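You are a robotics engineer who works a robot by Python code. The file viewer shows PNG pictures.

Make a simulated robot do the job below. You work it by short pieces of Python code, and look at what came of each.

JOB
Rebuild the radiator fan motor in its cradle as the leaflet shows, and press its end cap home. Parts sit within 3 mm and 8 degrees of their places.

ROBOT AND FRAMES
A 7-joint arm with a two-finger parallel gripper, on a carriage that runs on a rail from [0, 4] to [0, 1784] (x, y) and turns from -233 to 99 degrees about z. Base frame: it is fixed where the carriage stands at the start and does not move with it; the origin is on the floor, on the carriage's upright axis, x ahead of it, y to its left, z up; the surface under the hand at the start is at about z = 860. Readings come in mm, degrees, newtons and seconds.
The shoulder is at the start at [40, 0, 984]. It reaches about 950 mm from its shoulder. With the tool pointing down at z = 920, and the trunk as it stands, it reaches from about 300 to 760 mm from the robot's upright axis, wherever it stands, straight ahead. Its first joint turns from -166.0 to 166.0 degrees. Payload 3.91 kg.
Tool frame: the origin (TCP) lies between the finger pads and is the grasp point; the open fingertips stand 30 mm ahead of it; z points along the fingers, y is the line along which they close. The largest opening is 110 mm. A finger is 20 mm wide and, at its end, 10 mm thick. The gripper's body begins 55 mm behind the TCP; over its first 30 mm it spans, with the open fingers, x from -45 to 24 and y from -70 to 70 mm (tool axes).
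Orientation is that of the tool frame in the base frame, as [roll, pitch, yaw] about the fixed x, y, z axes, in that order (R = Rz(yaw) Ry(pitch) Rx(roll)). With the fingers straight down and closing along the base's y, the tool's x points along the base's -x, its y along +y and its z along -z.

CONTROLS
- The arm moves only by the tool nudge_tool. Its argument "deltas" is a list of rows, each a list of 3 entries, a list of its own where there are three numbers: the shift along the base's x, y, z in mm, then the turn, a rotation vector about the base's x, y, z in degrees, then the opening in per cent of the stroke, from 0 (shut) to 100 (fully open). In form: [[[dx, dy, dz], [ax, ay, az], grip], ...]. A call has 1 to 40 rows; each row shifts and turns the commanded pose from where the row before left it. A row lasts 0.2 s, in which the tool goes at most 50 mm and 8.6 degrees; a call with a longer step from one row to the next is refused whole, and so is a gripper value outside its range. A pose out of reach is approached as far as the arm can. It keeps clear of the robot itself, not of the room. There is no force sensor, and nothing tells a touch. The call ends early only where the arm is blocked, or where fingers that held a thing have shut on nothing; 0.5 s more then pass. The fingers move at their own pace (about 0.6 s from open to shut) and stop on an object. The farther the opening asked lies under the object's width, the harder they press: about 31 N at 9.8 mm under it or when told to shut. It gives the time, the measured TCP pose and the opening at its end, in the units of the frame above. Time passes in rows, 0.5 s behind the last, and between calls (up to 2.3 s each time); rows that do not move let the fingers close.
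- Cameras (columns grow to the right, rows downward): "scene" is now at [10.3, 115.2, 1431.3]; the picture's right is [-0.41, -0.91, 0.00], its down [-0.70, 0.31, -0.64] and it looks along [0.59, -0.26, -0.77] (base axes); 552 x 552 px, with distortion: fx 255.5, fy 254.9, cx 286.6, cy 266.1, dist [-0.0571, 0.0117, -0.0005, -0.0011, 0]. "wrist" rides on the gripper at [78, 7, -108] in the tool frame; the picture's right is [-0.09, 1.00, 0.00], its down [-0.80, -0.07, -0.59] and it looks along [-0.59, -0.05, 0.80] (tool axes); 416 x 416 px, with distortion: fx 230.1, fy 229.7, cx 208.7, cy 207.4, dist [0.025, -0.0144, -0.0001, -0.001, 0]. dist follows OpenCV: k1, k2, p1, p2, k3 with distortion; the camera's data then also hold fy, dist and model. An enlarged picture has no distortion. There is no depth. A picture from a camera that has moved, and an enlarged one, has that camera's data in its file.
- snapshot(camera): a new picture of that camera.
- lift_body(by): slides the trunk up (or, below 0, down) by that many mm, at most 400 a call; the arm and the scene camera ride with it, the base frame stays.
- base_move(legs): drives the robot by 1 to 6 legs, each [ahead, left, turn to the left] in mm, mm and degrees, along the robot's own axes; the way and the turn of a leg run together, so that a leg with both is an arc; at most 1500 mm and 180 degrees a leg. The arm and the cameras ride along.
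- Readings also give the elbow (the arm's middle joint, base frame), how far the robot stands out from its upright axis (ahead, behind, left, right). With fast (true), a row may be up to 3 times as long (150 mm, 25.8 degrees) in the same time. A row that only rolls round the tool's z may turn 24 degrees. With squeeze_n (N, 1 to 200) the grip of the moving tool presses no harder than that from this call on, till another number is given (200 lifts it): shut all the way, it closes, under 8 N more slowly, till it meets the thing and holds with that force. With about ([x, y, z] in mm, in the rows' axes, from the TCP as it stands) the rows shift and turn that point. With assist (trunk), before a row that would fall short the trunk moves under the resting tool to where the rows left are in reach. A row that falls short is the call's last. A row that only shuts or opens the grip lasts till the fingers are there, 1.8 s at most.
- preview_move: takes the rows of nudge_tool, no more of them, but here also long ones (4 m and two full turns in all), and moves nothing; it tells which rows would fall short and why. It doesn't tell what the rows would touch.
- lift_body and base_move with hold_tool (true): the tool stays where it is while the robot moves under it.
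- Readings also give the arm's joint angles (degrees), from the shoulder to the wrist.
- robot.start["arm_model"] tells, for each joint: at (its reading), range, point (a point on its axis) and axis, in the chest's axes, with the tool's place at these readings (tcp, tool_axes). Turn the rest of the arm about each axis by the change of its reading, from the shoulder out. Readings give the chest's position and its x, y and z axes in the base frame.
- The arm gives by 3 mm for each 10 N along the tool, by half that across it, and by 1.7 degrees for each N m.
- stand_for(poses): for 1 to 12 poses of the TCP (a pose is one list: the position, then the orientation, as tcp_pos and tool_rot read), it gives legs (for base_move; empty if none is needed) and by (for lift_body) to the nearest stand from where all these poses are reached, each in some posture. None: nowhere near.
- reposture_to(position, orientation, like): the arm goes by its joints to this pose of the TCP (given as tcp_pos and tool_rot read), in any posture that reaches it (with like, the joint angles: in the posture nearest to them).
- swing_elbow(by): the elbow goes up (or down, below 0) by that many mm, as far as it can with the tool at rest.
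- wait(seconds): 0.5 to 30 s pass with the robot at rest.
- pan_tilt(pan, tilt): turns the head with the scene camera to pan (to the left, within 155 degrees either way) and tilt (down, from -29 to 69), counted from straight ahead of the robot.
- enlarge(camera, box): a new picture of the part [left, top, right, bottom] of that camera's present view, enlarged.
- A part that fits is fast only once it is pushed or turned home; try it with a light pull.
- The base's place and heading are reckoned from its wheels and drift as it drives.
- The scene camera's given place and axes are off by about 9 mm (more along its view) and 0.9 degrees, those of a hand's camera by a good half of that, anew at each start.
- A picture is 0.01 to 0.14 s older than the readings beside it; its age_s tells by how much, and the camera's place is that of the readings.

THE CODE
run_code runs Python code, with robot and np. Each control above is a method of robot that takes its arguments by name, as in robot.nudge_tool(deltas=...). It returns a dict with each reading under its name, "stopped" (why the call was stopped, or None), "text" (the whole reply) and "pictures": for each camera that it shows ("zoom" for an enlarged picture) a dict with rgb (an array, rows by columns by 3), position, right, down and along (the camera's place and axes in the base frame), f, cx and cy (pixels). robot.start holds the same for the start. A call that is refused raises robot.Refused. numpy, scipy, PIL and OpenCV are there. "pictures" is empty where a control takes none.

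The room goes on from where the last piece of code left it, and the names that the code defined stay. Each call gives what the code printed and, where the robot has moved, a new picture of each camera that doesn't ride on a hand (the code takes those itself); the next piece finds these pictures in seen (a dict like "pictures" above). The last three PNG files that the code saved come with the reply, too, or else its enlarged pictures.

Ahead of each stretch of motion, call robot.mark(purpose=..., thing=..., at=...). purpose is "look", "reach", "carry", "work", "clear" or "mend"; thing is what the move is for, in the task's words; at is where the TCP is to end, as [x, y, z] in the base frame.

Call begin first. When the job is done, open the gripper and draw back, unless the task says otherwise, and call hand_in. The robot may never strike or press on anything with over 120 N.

Request:
begin()

```text
The code runs in /workdir/runs/start0.
t: 0.0
tcp_pos: [403.3, -309.6, 1207.4]
tool_rot: [179.9, 0.0, 180.0]
opening: 109.9
joint angles: [55.7, 13.3, 19.7, 73.0, -4.5, 94.4, -36.8]
elbow: [115.4, -93.9, 1347.5]
trunk travel left (down, up): [-429.0, 161.0]
robot x, y, heading: [-3.4, 4.2, -0.1]
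stands out: [457.0, 209.0, 1994.0, 379.0]
chest position: [0.3, -0.6, 984.2]
chest axes: [[1.0, 0.0, 0.0], [0.0, 1.0, 0.0], [0.0, 0.0, 1.0]]
head pan, tilt: [-24.1, 50.1]
at 0 s; pictures: scene
```

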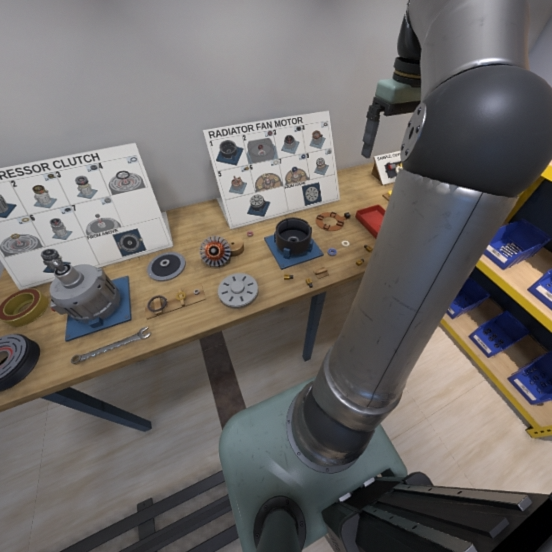

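```python
from PIL import Image
import os
def save(p,name,scale=1):
    im=Image.fromarray(np.asarray(p['rgb']).astype('uint8'))
    if scale!=1: im=im.resize((int(im.width*scale),int(im.height*scale)),Image.LANCZOS)
    im.save(name)
print(robot.start.keys())
print(robot.start['arm_model'])
r=robot.enlarge(camera='scene',box=[198,100,348,250]); z1=r['pictures']['zoom']; print({k:v for k,v in z1.items() if k!='rgb'}, z1['rgb'].shape)
save(z1,'a.png',2)
r=robot.enlarge(camera='scene',box=[255,180,395,320]); z2=r['pictures']['zoom']
save(z2,'b.png',2)
r=robot.enlarge(camera='scene',box=[135,200,275,340]); z3=r['pictures']['zoom']
save(z3,'c.png',2)
```

```text
dict_keys(['stopped', 'text', 't', 'tcp_pos', 'tool_rot', 'opening', 'joint angles', 'elbow', 'trunk travel left (down, up)', 'robot x, y, heading', 'stands out', 'chest position', 'chest axes', 'head pan, tilt', 'pictures', 'arm_model'])
{'at': [55.66, 13.29, 19.7, 72.97, -4.46, 94.44, -36.76], 'range': [[-164.0, 164.0], [-84.0, 118.0], [-147.0, 147.0], [2.0, 147.0], [-164.0, 164.0], [-115.0, 115.0], [-172.0, 172.0]], 'point': [[40.0, 0.0, -160.0], [40.0, 0.0, 0.0], [54.8, -21.6, 110.9], [119.4, -93.6, 361.6], [207.2, -162.9, 408.2], [402.7, -309.1, 427.3], [402.7, -309.1, 357.3]], 'axis': [[0.0, 0.0, -1.0], [0.8257, 0.5642, 0.0], [0.1297, -0.1899, 0.9732], [0.5922, 0.8021, 0.0775], [0.7984, -0.597, 0.0781], [0.5989, 0.8009, 0.0001], [0.0006, -0.0003, -1.0]], 'slides': [False, False, False, False, False, False, False], 'tcp': [402.8, -309.1, 222.3], 'tool_axes': [[-1.0, 0.0004, -0.0006], [0.0004, 1.0, -0.0003], [0.0006, -0.0003, -1.0]]}
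{'position': array([  10.3,  115.2, 1431.3]), 'right': array([-0.4087, -0.9127,  0.    ]), 'down': array([-0.6997,  0.3133, -0.642 ]), 'along': array([ 0.5859, -0.2624, -0.7667]), 'f': 909.9, 'cx': 325.2, 'cy': 609.3, 'age_s': 0.032} (552, 552, 3)
at 0 s; pictures: a.png, b.png, c.png
```

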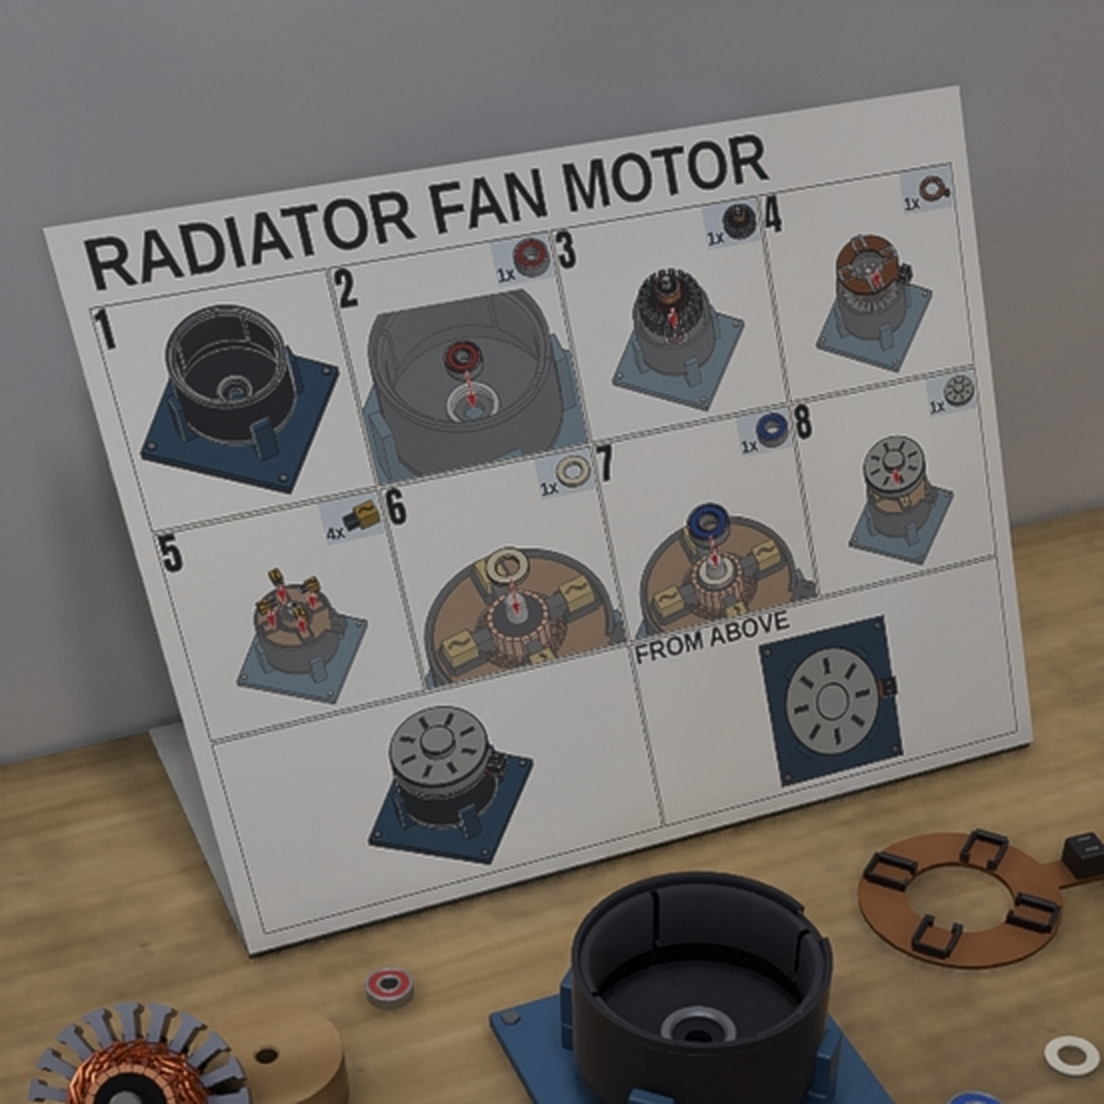

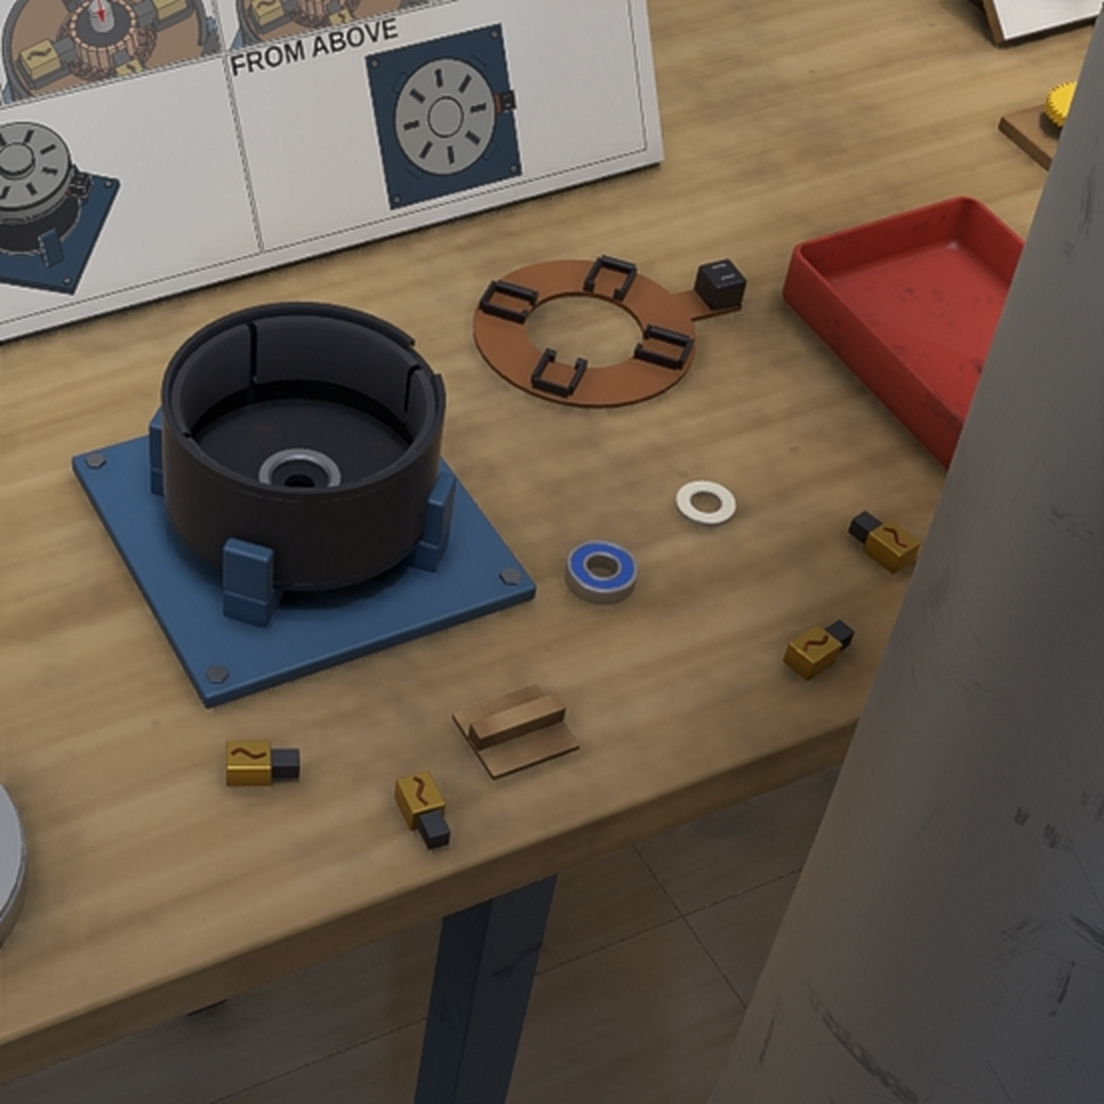

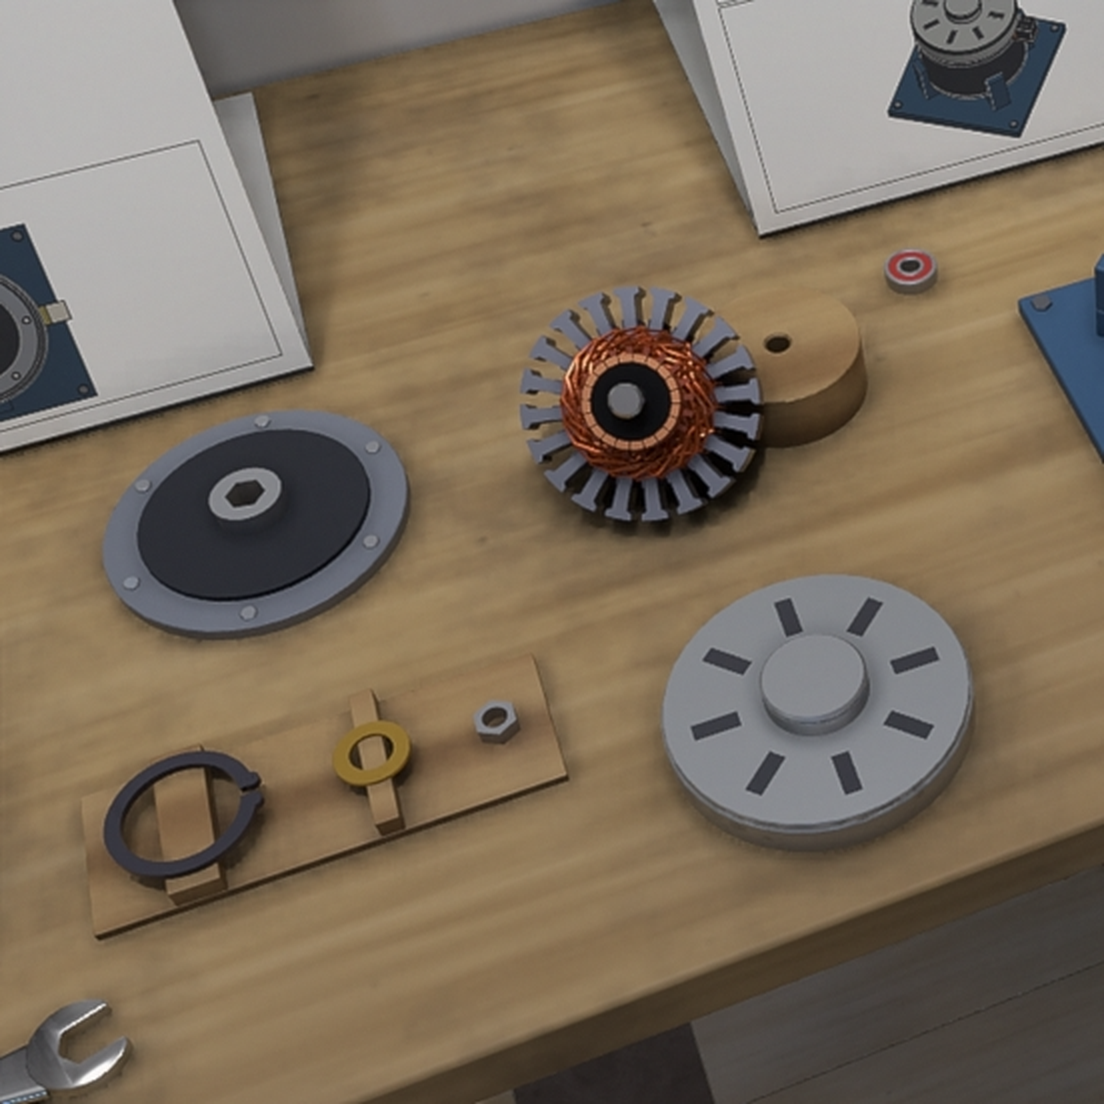

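```python
def Z(box,name,cam='scene',s=2):
    r=robot.enlarge(camera=cam,box=box); z=r['pictures']['zoom']; save(z,name,s); return z
Z([205,130,280,180],'a.png')
Z([272,115,335,165],'b.png')
Z([215,160,290,205],'c.png')
```

```text
at 0 s; pictures: a.png, b.png, c.png
```

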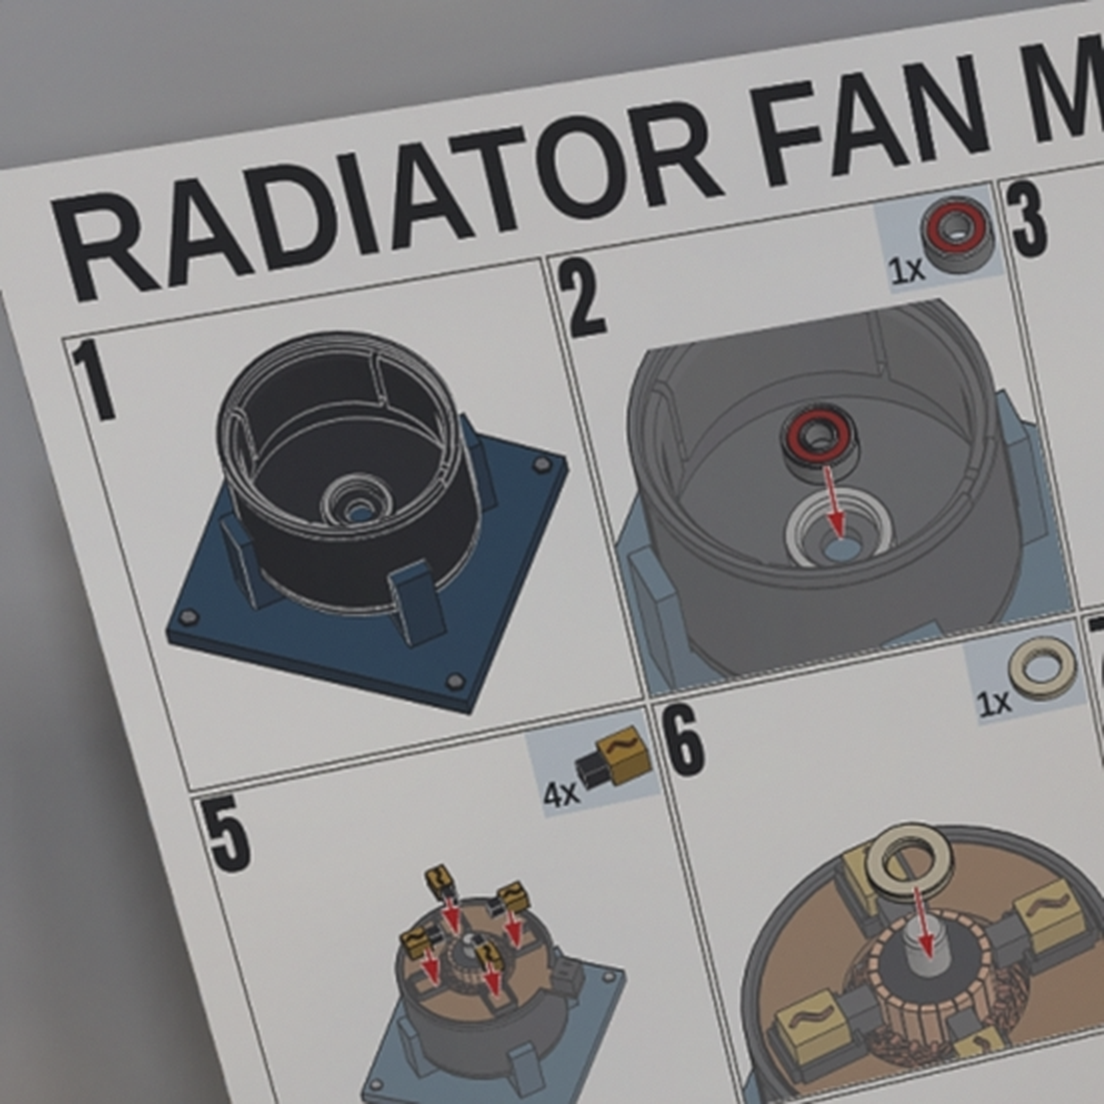

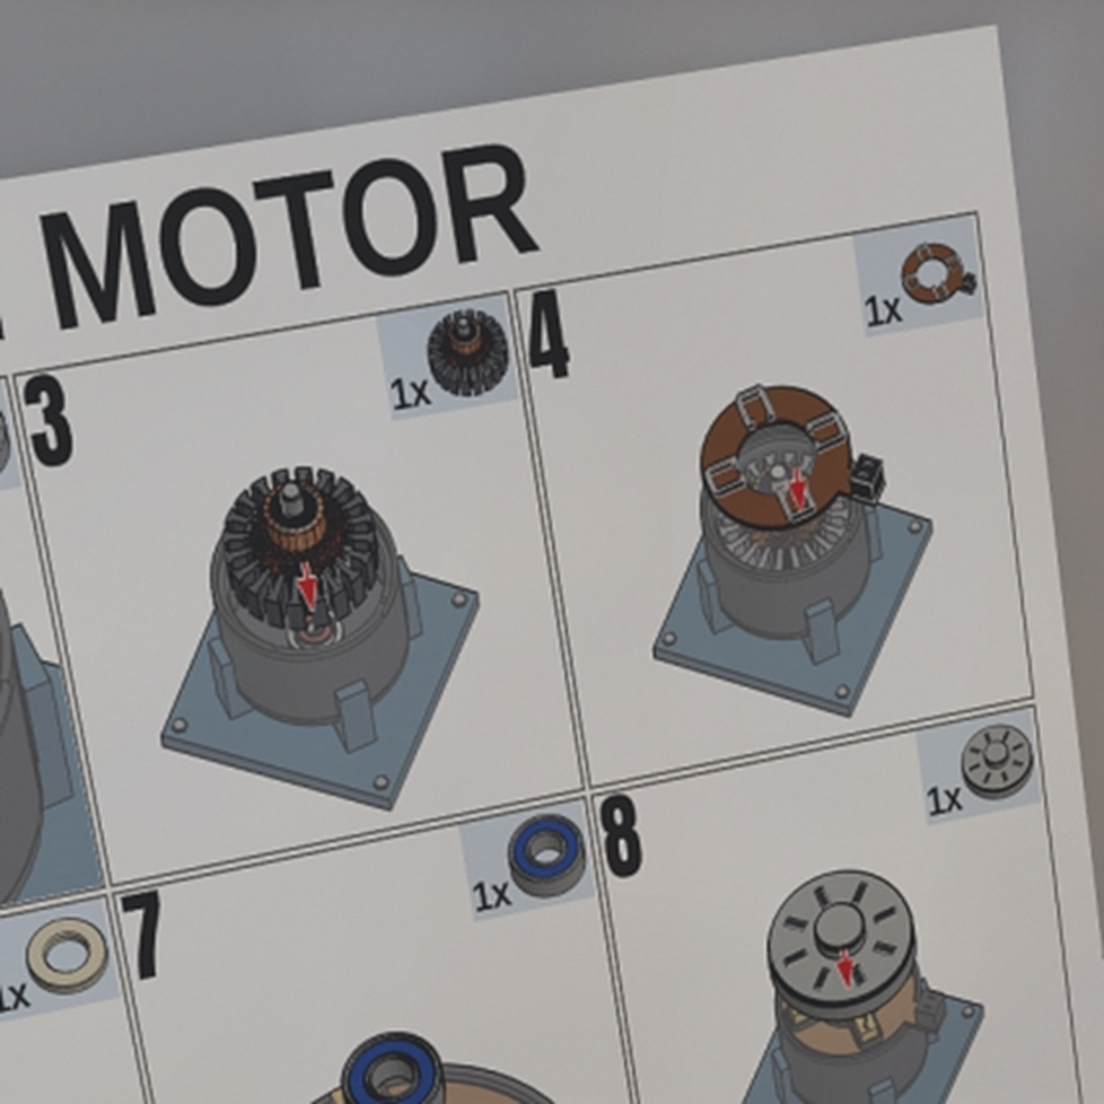

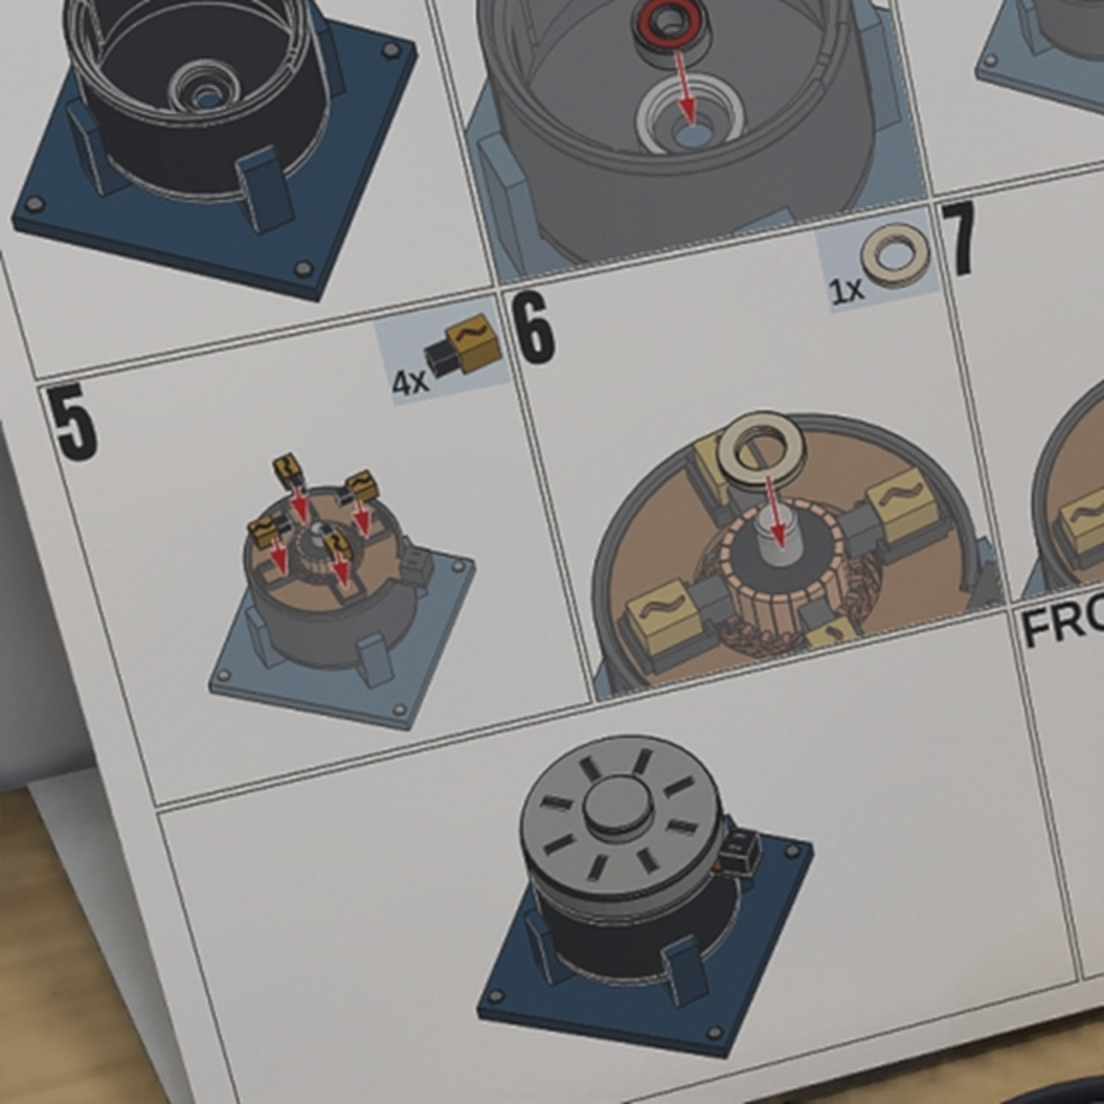

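```python
Z([275,145,340,210],'a.png')
r=robot.snapshot(camera='wrist'); w0=r['pictures']['wrist']; save(w0,'b.png',2.5); print({k:v for k,v in w0.items() if k!='rgb'}); print(r['text'])
Z([195,225,250,280],'c.png')
```

```text
{'position': array([ 324.8, -301.2, 1313.9]), 'right': array([ 8.790e-02,  9.961e-01, -8.000e-04]), 'down': array([ 0.8011, -0.0702,  0.5944]), 'along': array([ 0.592 , -0.0529, -0.8042]), 'f': 230.1, 'cx': 208.7, 'cy': 207.4, 'fy': 229.7, 'dist': array([ 0.025 , -0.0144, -0.0001, -0.001 ,  0.    ]), 'model': 'radial', 'age_s': 0.017}
taken
at 0 s; pictures: a.png, b.png, c.png
```

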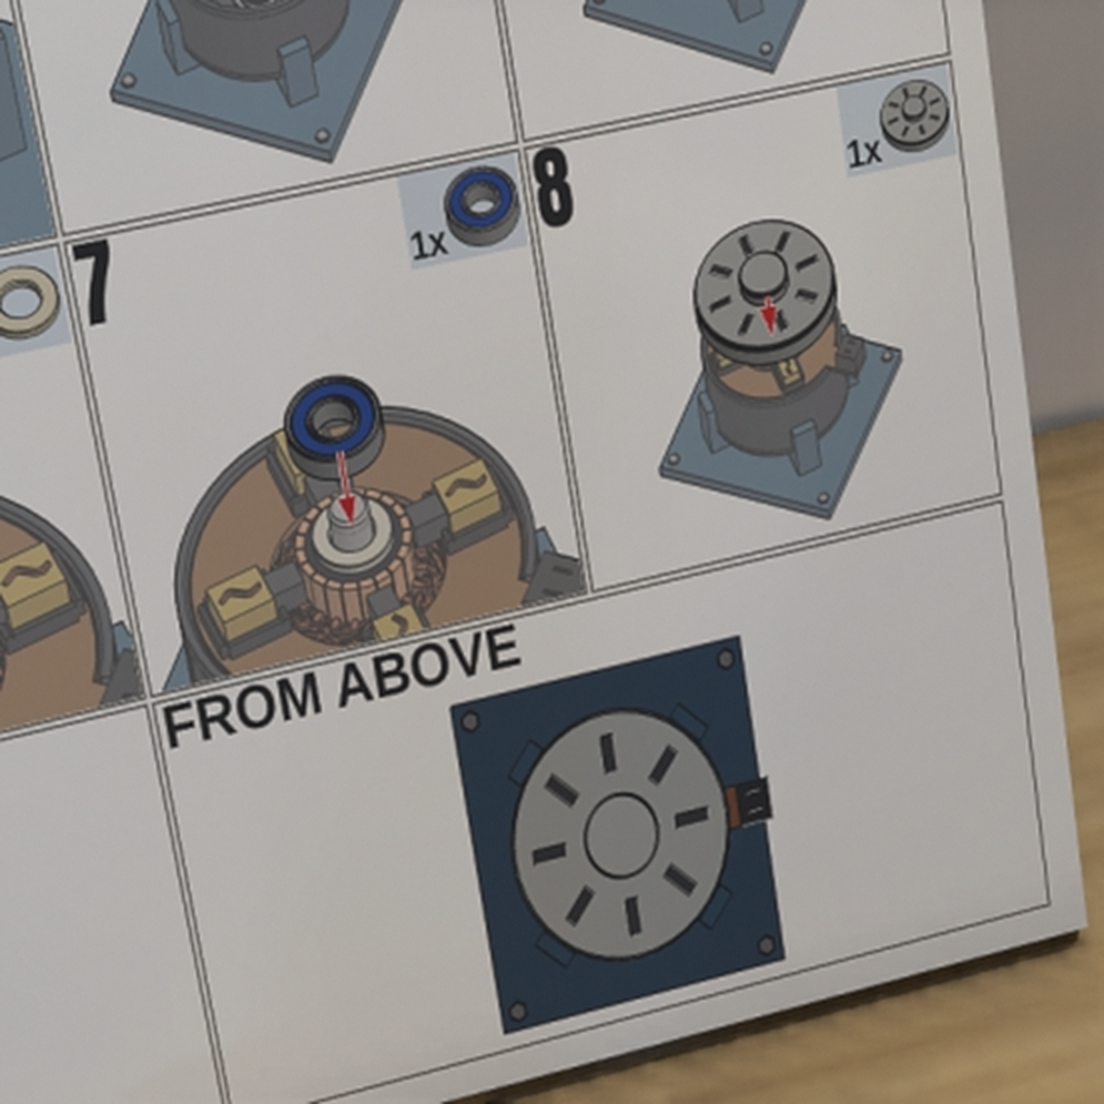

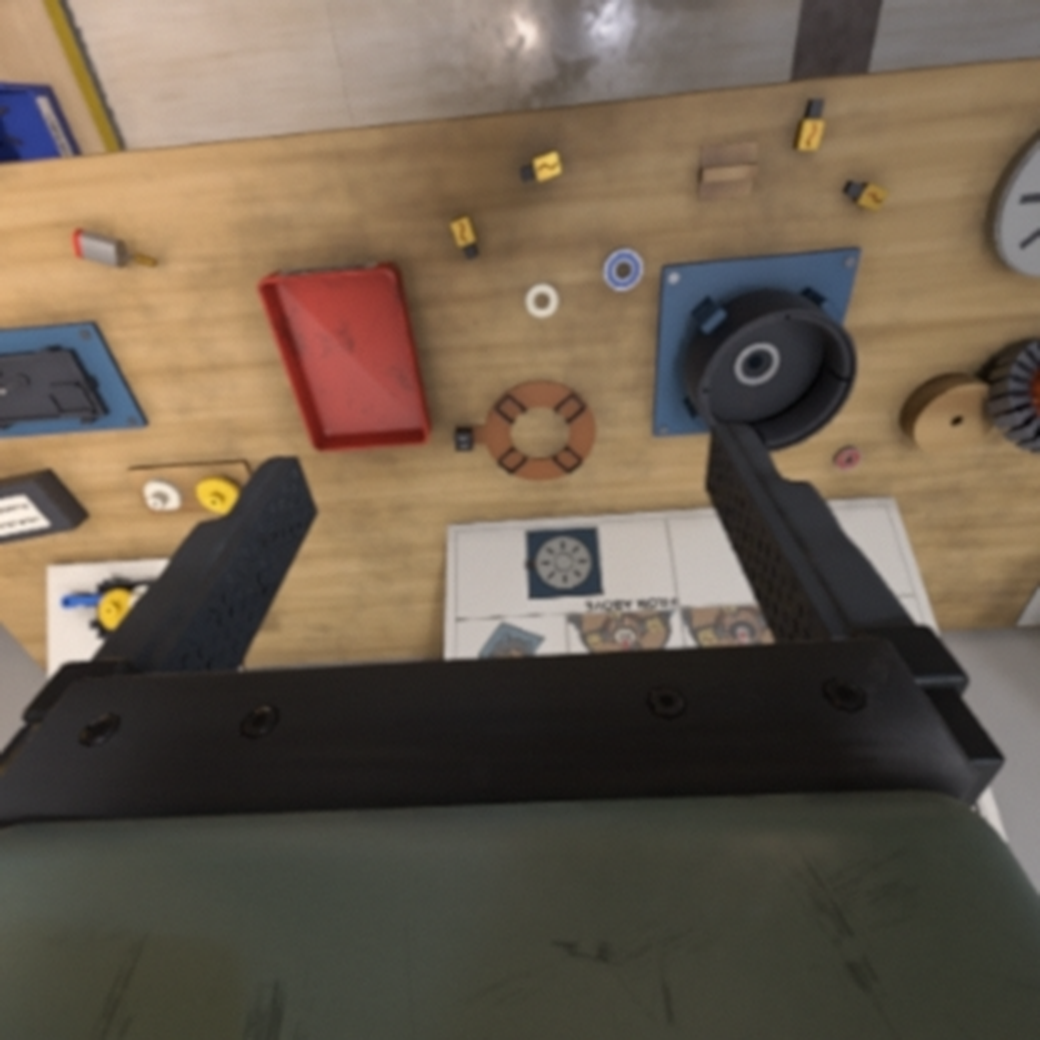

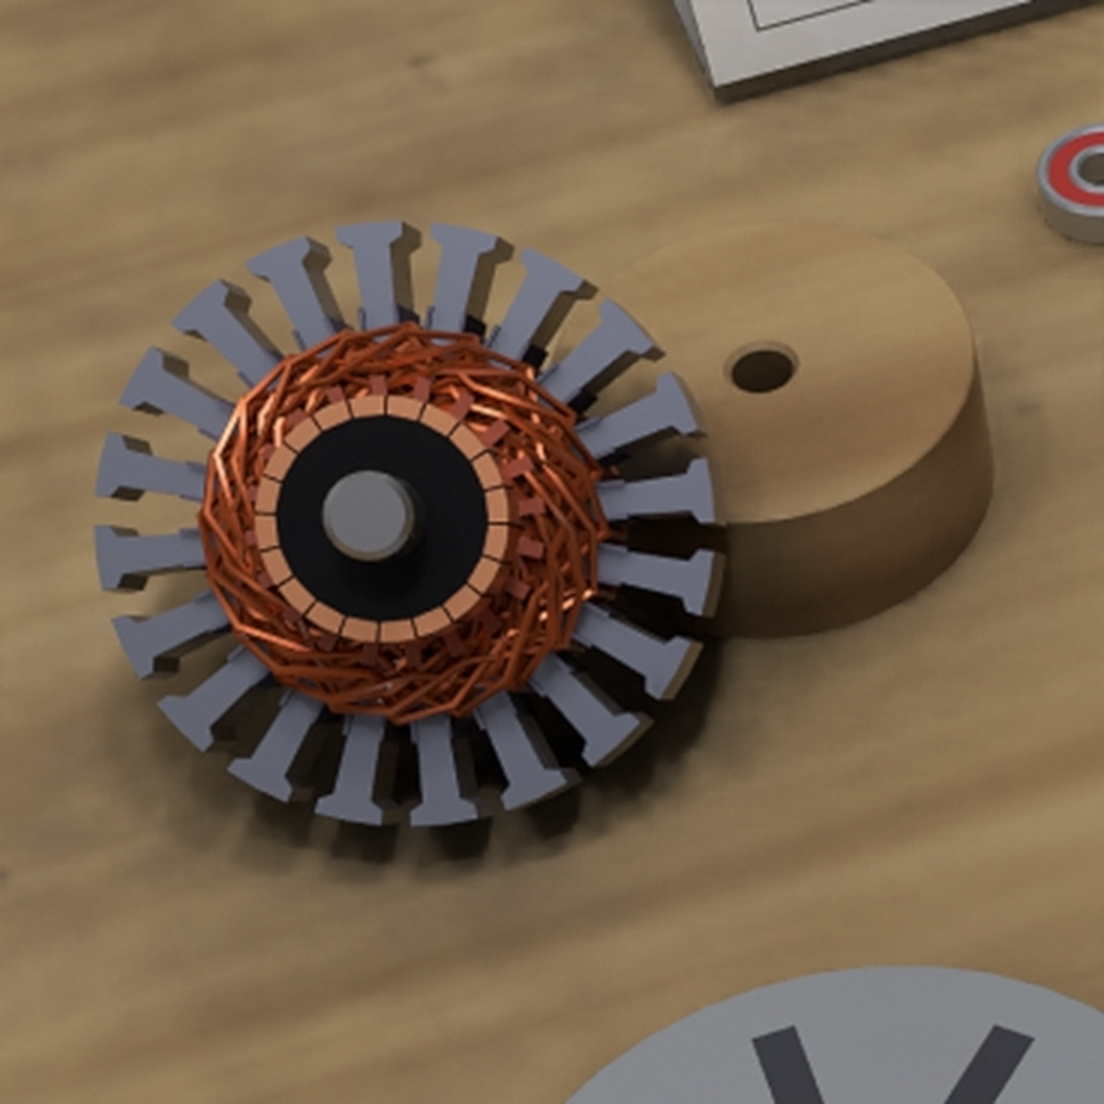

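```python
import time, cv2, pickle
from scipy.spatial.transform import Rotation as Rot
from scipy.optimize import least_squares
t=time.time()
r=robot.enlarge(camera='wrist',box=[255,90,355,190]); print(r.keys(), r['text']); z=r['pictures']['zoom']; print({k:v for k,v in z.items() if k!='rgb'}, z['rgb'].shape); save(z,'a.png',2.5)
print(time.time()-t)
Z([175,135,245,205],'b.png','wrist',2.5)
Z([346,120,416,190],'c.png','wrist',2.5)
print(robot.start['text'])
```

```text
dict_keys(['stopped', 'text', '4.18 times; it has an f, cx and cy of its own', 'pictures']) 4.18 times; it has an f, cx and cy of its own
{'position': array([ 324.8, -301.2, 1313.9]), 'right': array([ 8.790e-02,  9.961e-01, -8.000e-04]), 'down': array([ 0.8011, -0.0702,  0.5944]), 'along': array([ 0.592 , -0.0529, -0.8042]), 'f': 961.0, 'cx': -192.2, 'cy': 488.2, 'age_s': 0.017} (416, 416, 3)
0.8909163475036621
t: 0.0
tcp_pos: [403.3, -309.6, 1207.4]
tool_rot: [179.9, 0.0, 180.0]
opening: 109.9
joint angles: [55.7, 13.3, 19.7, 73.0, -4.5, 94.4, -36.8]
elbow: [115.4, -93.9, 1347.5]
trunk travel left (down, up): [-429.0, 161.0]
robot x, y, heading: [-3.4, 4.2, -0.1]
stands out: [457.0, 209.0, 1994.0, 379.0]
chest position: [0.3, -0.6, 984.2]
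chest axes: [[1.0, 0.0, 0.0], [0.0, 1.0, 0.0], [0.0, 0.0, 1.0]]
head pan, tilt: [-24.1, 50.1]
at 0 s; pictures: a.png, b.png, c.png
```

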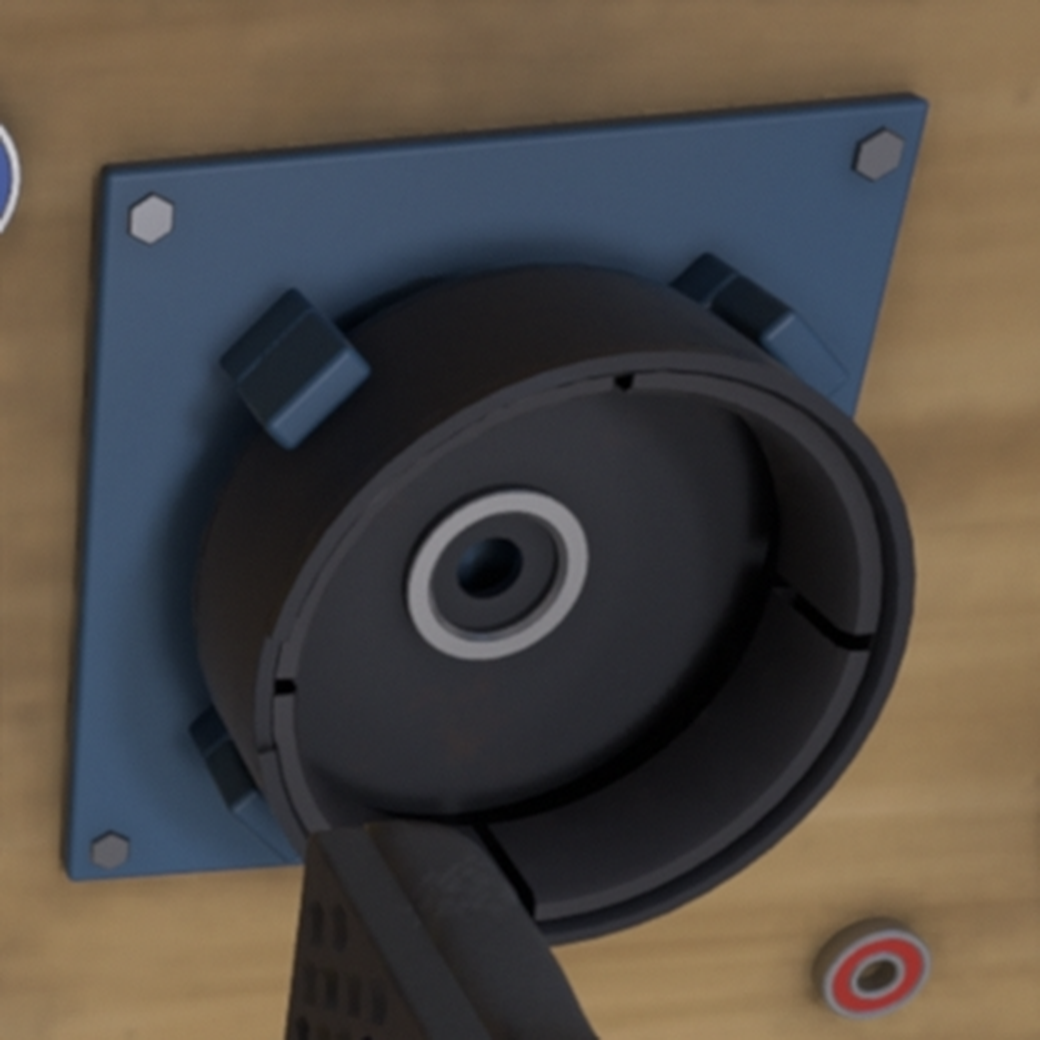

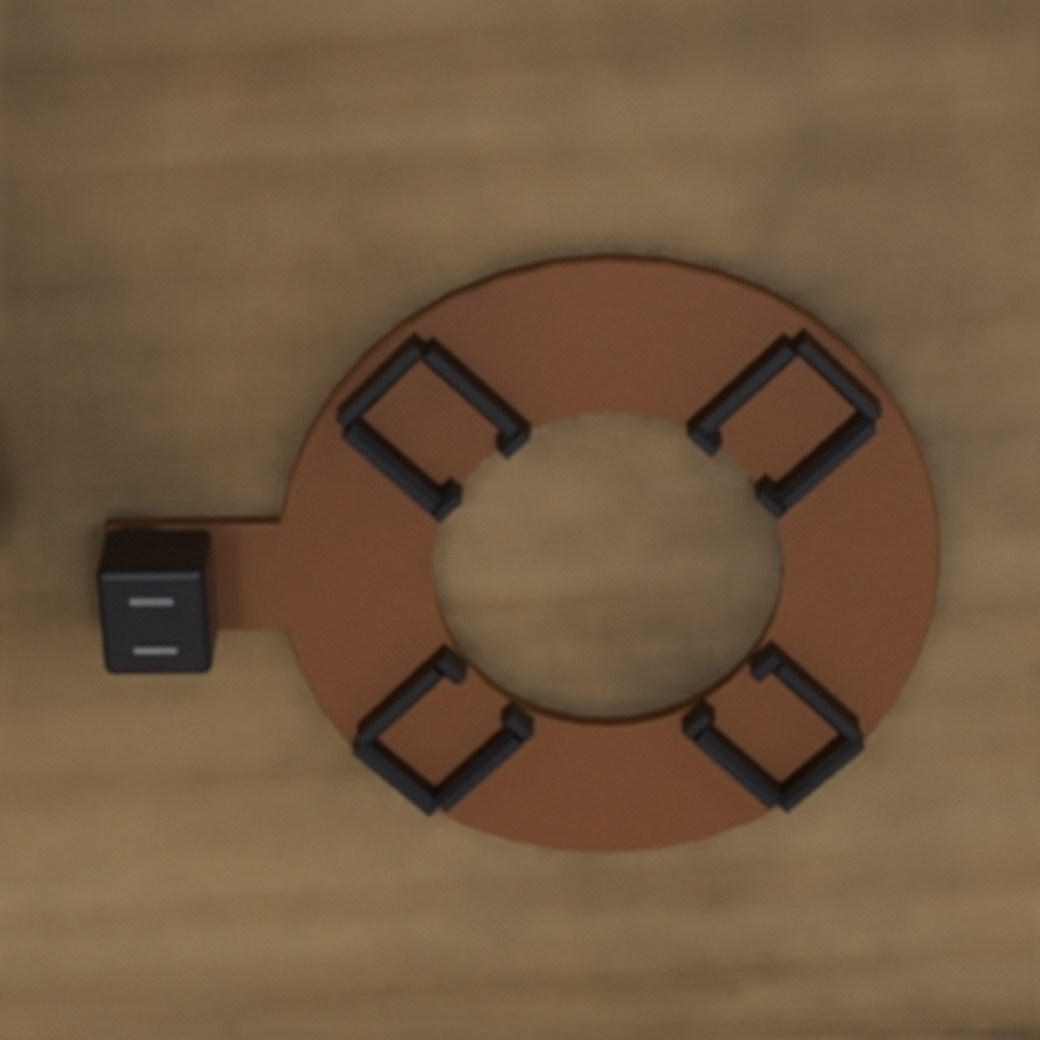

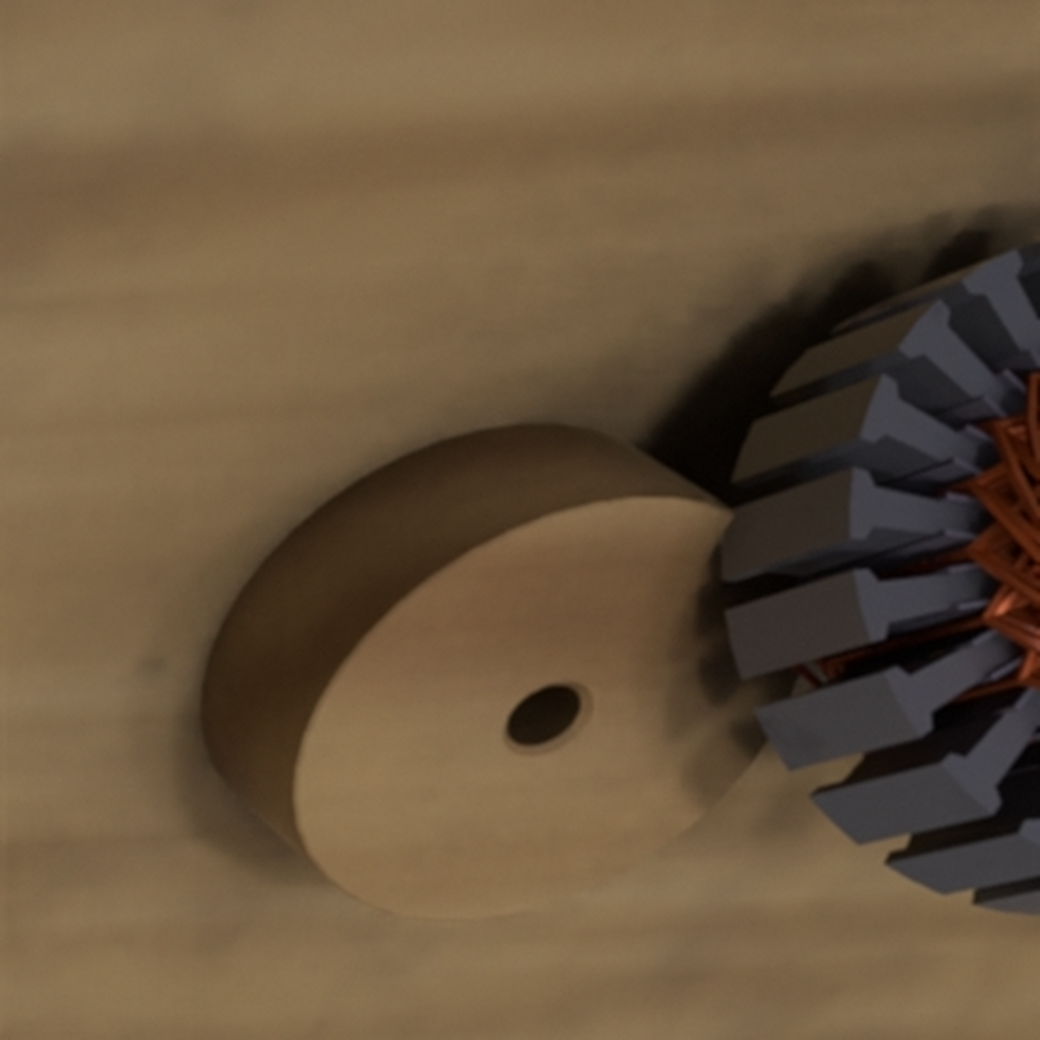

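```python
V={}
last=dict(robot.start)
def Rtool(r): return Rot.from_euler('xyz',r['tool_rot'],degrees=True).as_matrix()
def capture(name,cam='wrist',region=None,zoom=6):
    N=416 if cam=='wrist' else 552
    f0=230.1 if cam=='wrist' else 255.5
    if region is None: region=[0,0,416,275] if cam=='wrist' else [180,180,400,320]
    s=int(np.ceil(N/zoom))
    l,t,rr,b=region
    def starts(a,b):
        if b-a<=s: 
            c=min(max((a+b-s)/2,0),N-s); return [int(c)]
        n=int(np.ceil((b-a-s)/(s-5)))+1
        return [int(round(x)) for x in np.linspace(a,b-s,n)]
    tiles=[]
    for y in starts(t,b):
        for x in starts(l,rr):
            tiles.append(robot.enlarge(camera=cam,box=[x,y,x+s,y+s])['pictures']['zoom'])
    F=f0*zoom
    ext=np.array([[(0-z['cx'])/z['f'],(0-z['cy'])/z['f'],(N-1-z['cx'])/z['f'],(N-1-z['cy'])/z['f']] for z in tiles])
    x0,y0=ext[:,0].min(),ext[:,1].min(); x1,y1=ext[:,2].max(),ext[:,3].max()
    cx,cy=-np.floor(x0*F),-np.floor(y0*F)
    W,H=int(x1*F+cx)+2,int(y1*F+cy)+2
    acc=np.zeros((H,W,3),np.float32); wt=np.zeros((H,W),np.float32)
    ramp=np.minimum(np.minimum(np.arange(N),np.arange(N)[::-1])/25.0+0.001,1).astype(np.float32); w=np.outer(ramp,ramp)
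    for z in tiles:
        k=F/z['f']; M=np.array([[k,0,cx-k*z['cx']],[0,k,cy-k*z['cy']]])
        acc+=cv2.warpAffine(z['rgb'].astype(np.float32)*w[...,None],M,(W,H),flags=cv2.INTER_LINEAR)
        wt+=cv2.warpAffine(w,M,(W,H),flags=cv2.INTER_LINEAR)
    img=(acc/np.maximum(wt,1e-9)[...,None]).clip(0,255).astype(np.uint8)
    z=tiles[0]
    Rc=np.array([z['right'],z['down'],z['along']]).T
    u,_,vt=np.linalg.svd(Rc); Rc=u@vt
    v=dict(name=name,cam=cam,rgb=img,f=F,cx=cx,cy=cy,p0=np.array(z['position'],float),R0=Rc,tcp=np.array(last['tcp_pos'],float),Rt=Rtool(last),opening=last['opening'])
    V[name]=v
    return v
CAL={'wrist':np.zeros(6),'scene':np.zeros(6)}   # camera-frame shift (mm), rotvec(deg)
def pose(v,cal=None):
    c=(cal or CAL)[v['cam']]
    p=v['p0']+v['R0']@c[:3]; R=v['R0']@Rot.from_rotvec(np.radians(c[3:6])).as_matrix()
    if 'd' in v:
        p=p+v['d'][:3]; R=Rot.from_rotvec(np.radians(v['d'][3:])).as_matrix()@R
    return p,R
def proj(v,P,cal=None):
    p,R=pose(v,cal); q=(np.atleast_2d(P)-p)@R
    return np.c_[q[:,0]/q[:,2]*v['f']+v['cx'],q[:,1]/q[:,2]*v['f']+v['cy']]
def rays(v,uv,cal=None):
    p,R=pose(v,cal); uv=np.atleast_2d(np.array(uv,float))
    d=np.c_[(uv[:,0]-v['cx'])/v['f'],(uv[:,1]-v['cy'])/v['f'],np.ones(len(uv))]@R.T
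    return p,d/np.linalg.norm(d,axis=1)[:,None]
def onz(v,uv,z,cal=None):
    p,d=rays(v,uv,cal); return p+d*((z-p[2])/d[:,2])[:,None]
def tri(obs):
    A=np.zeros((3,3));b=np.zeros(3);L=[]
    for v,uv in obs:
        p,d=rays(V[v] if isinstance(v,str) else v,uv); d=d[0]; M=np.eye(3)-np.outer(d,d); A+=M;b+=M@p;L.append((p,M))
    X=np.linalg.solve(A,b); return X,[round(float(np.linalg.norm(M@(X-p))),2) for p,M in L]
np.set_printoptions(precision=2,suppress=True,linewidth=160)
t=time.time()
capture('s0','scene',[180,170,400,320]); capture('w0','wrist',[70,15,416,275]); print(time.time()-t)
save(V['s0'],'a.png'); save(V['w0'],'b.png'); print(V['s0']['rgb'].shape,V['w0']['rgb'].shape)
```

```text
9.766039371490479
(920, 1345, 3) (1559, 2070, 3)
at 0 s; pictures: a.png
```

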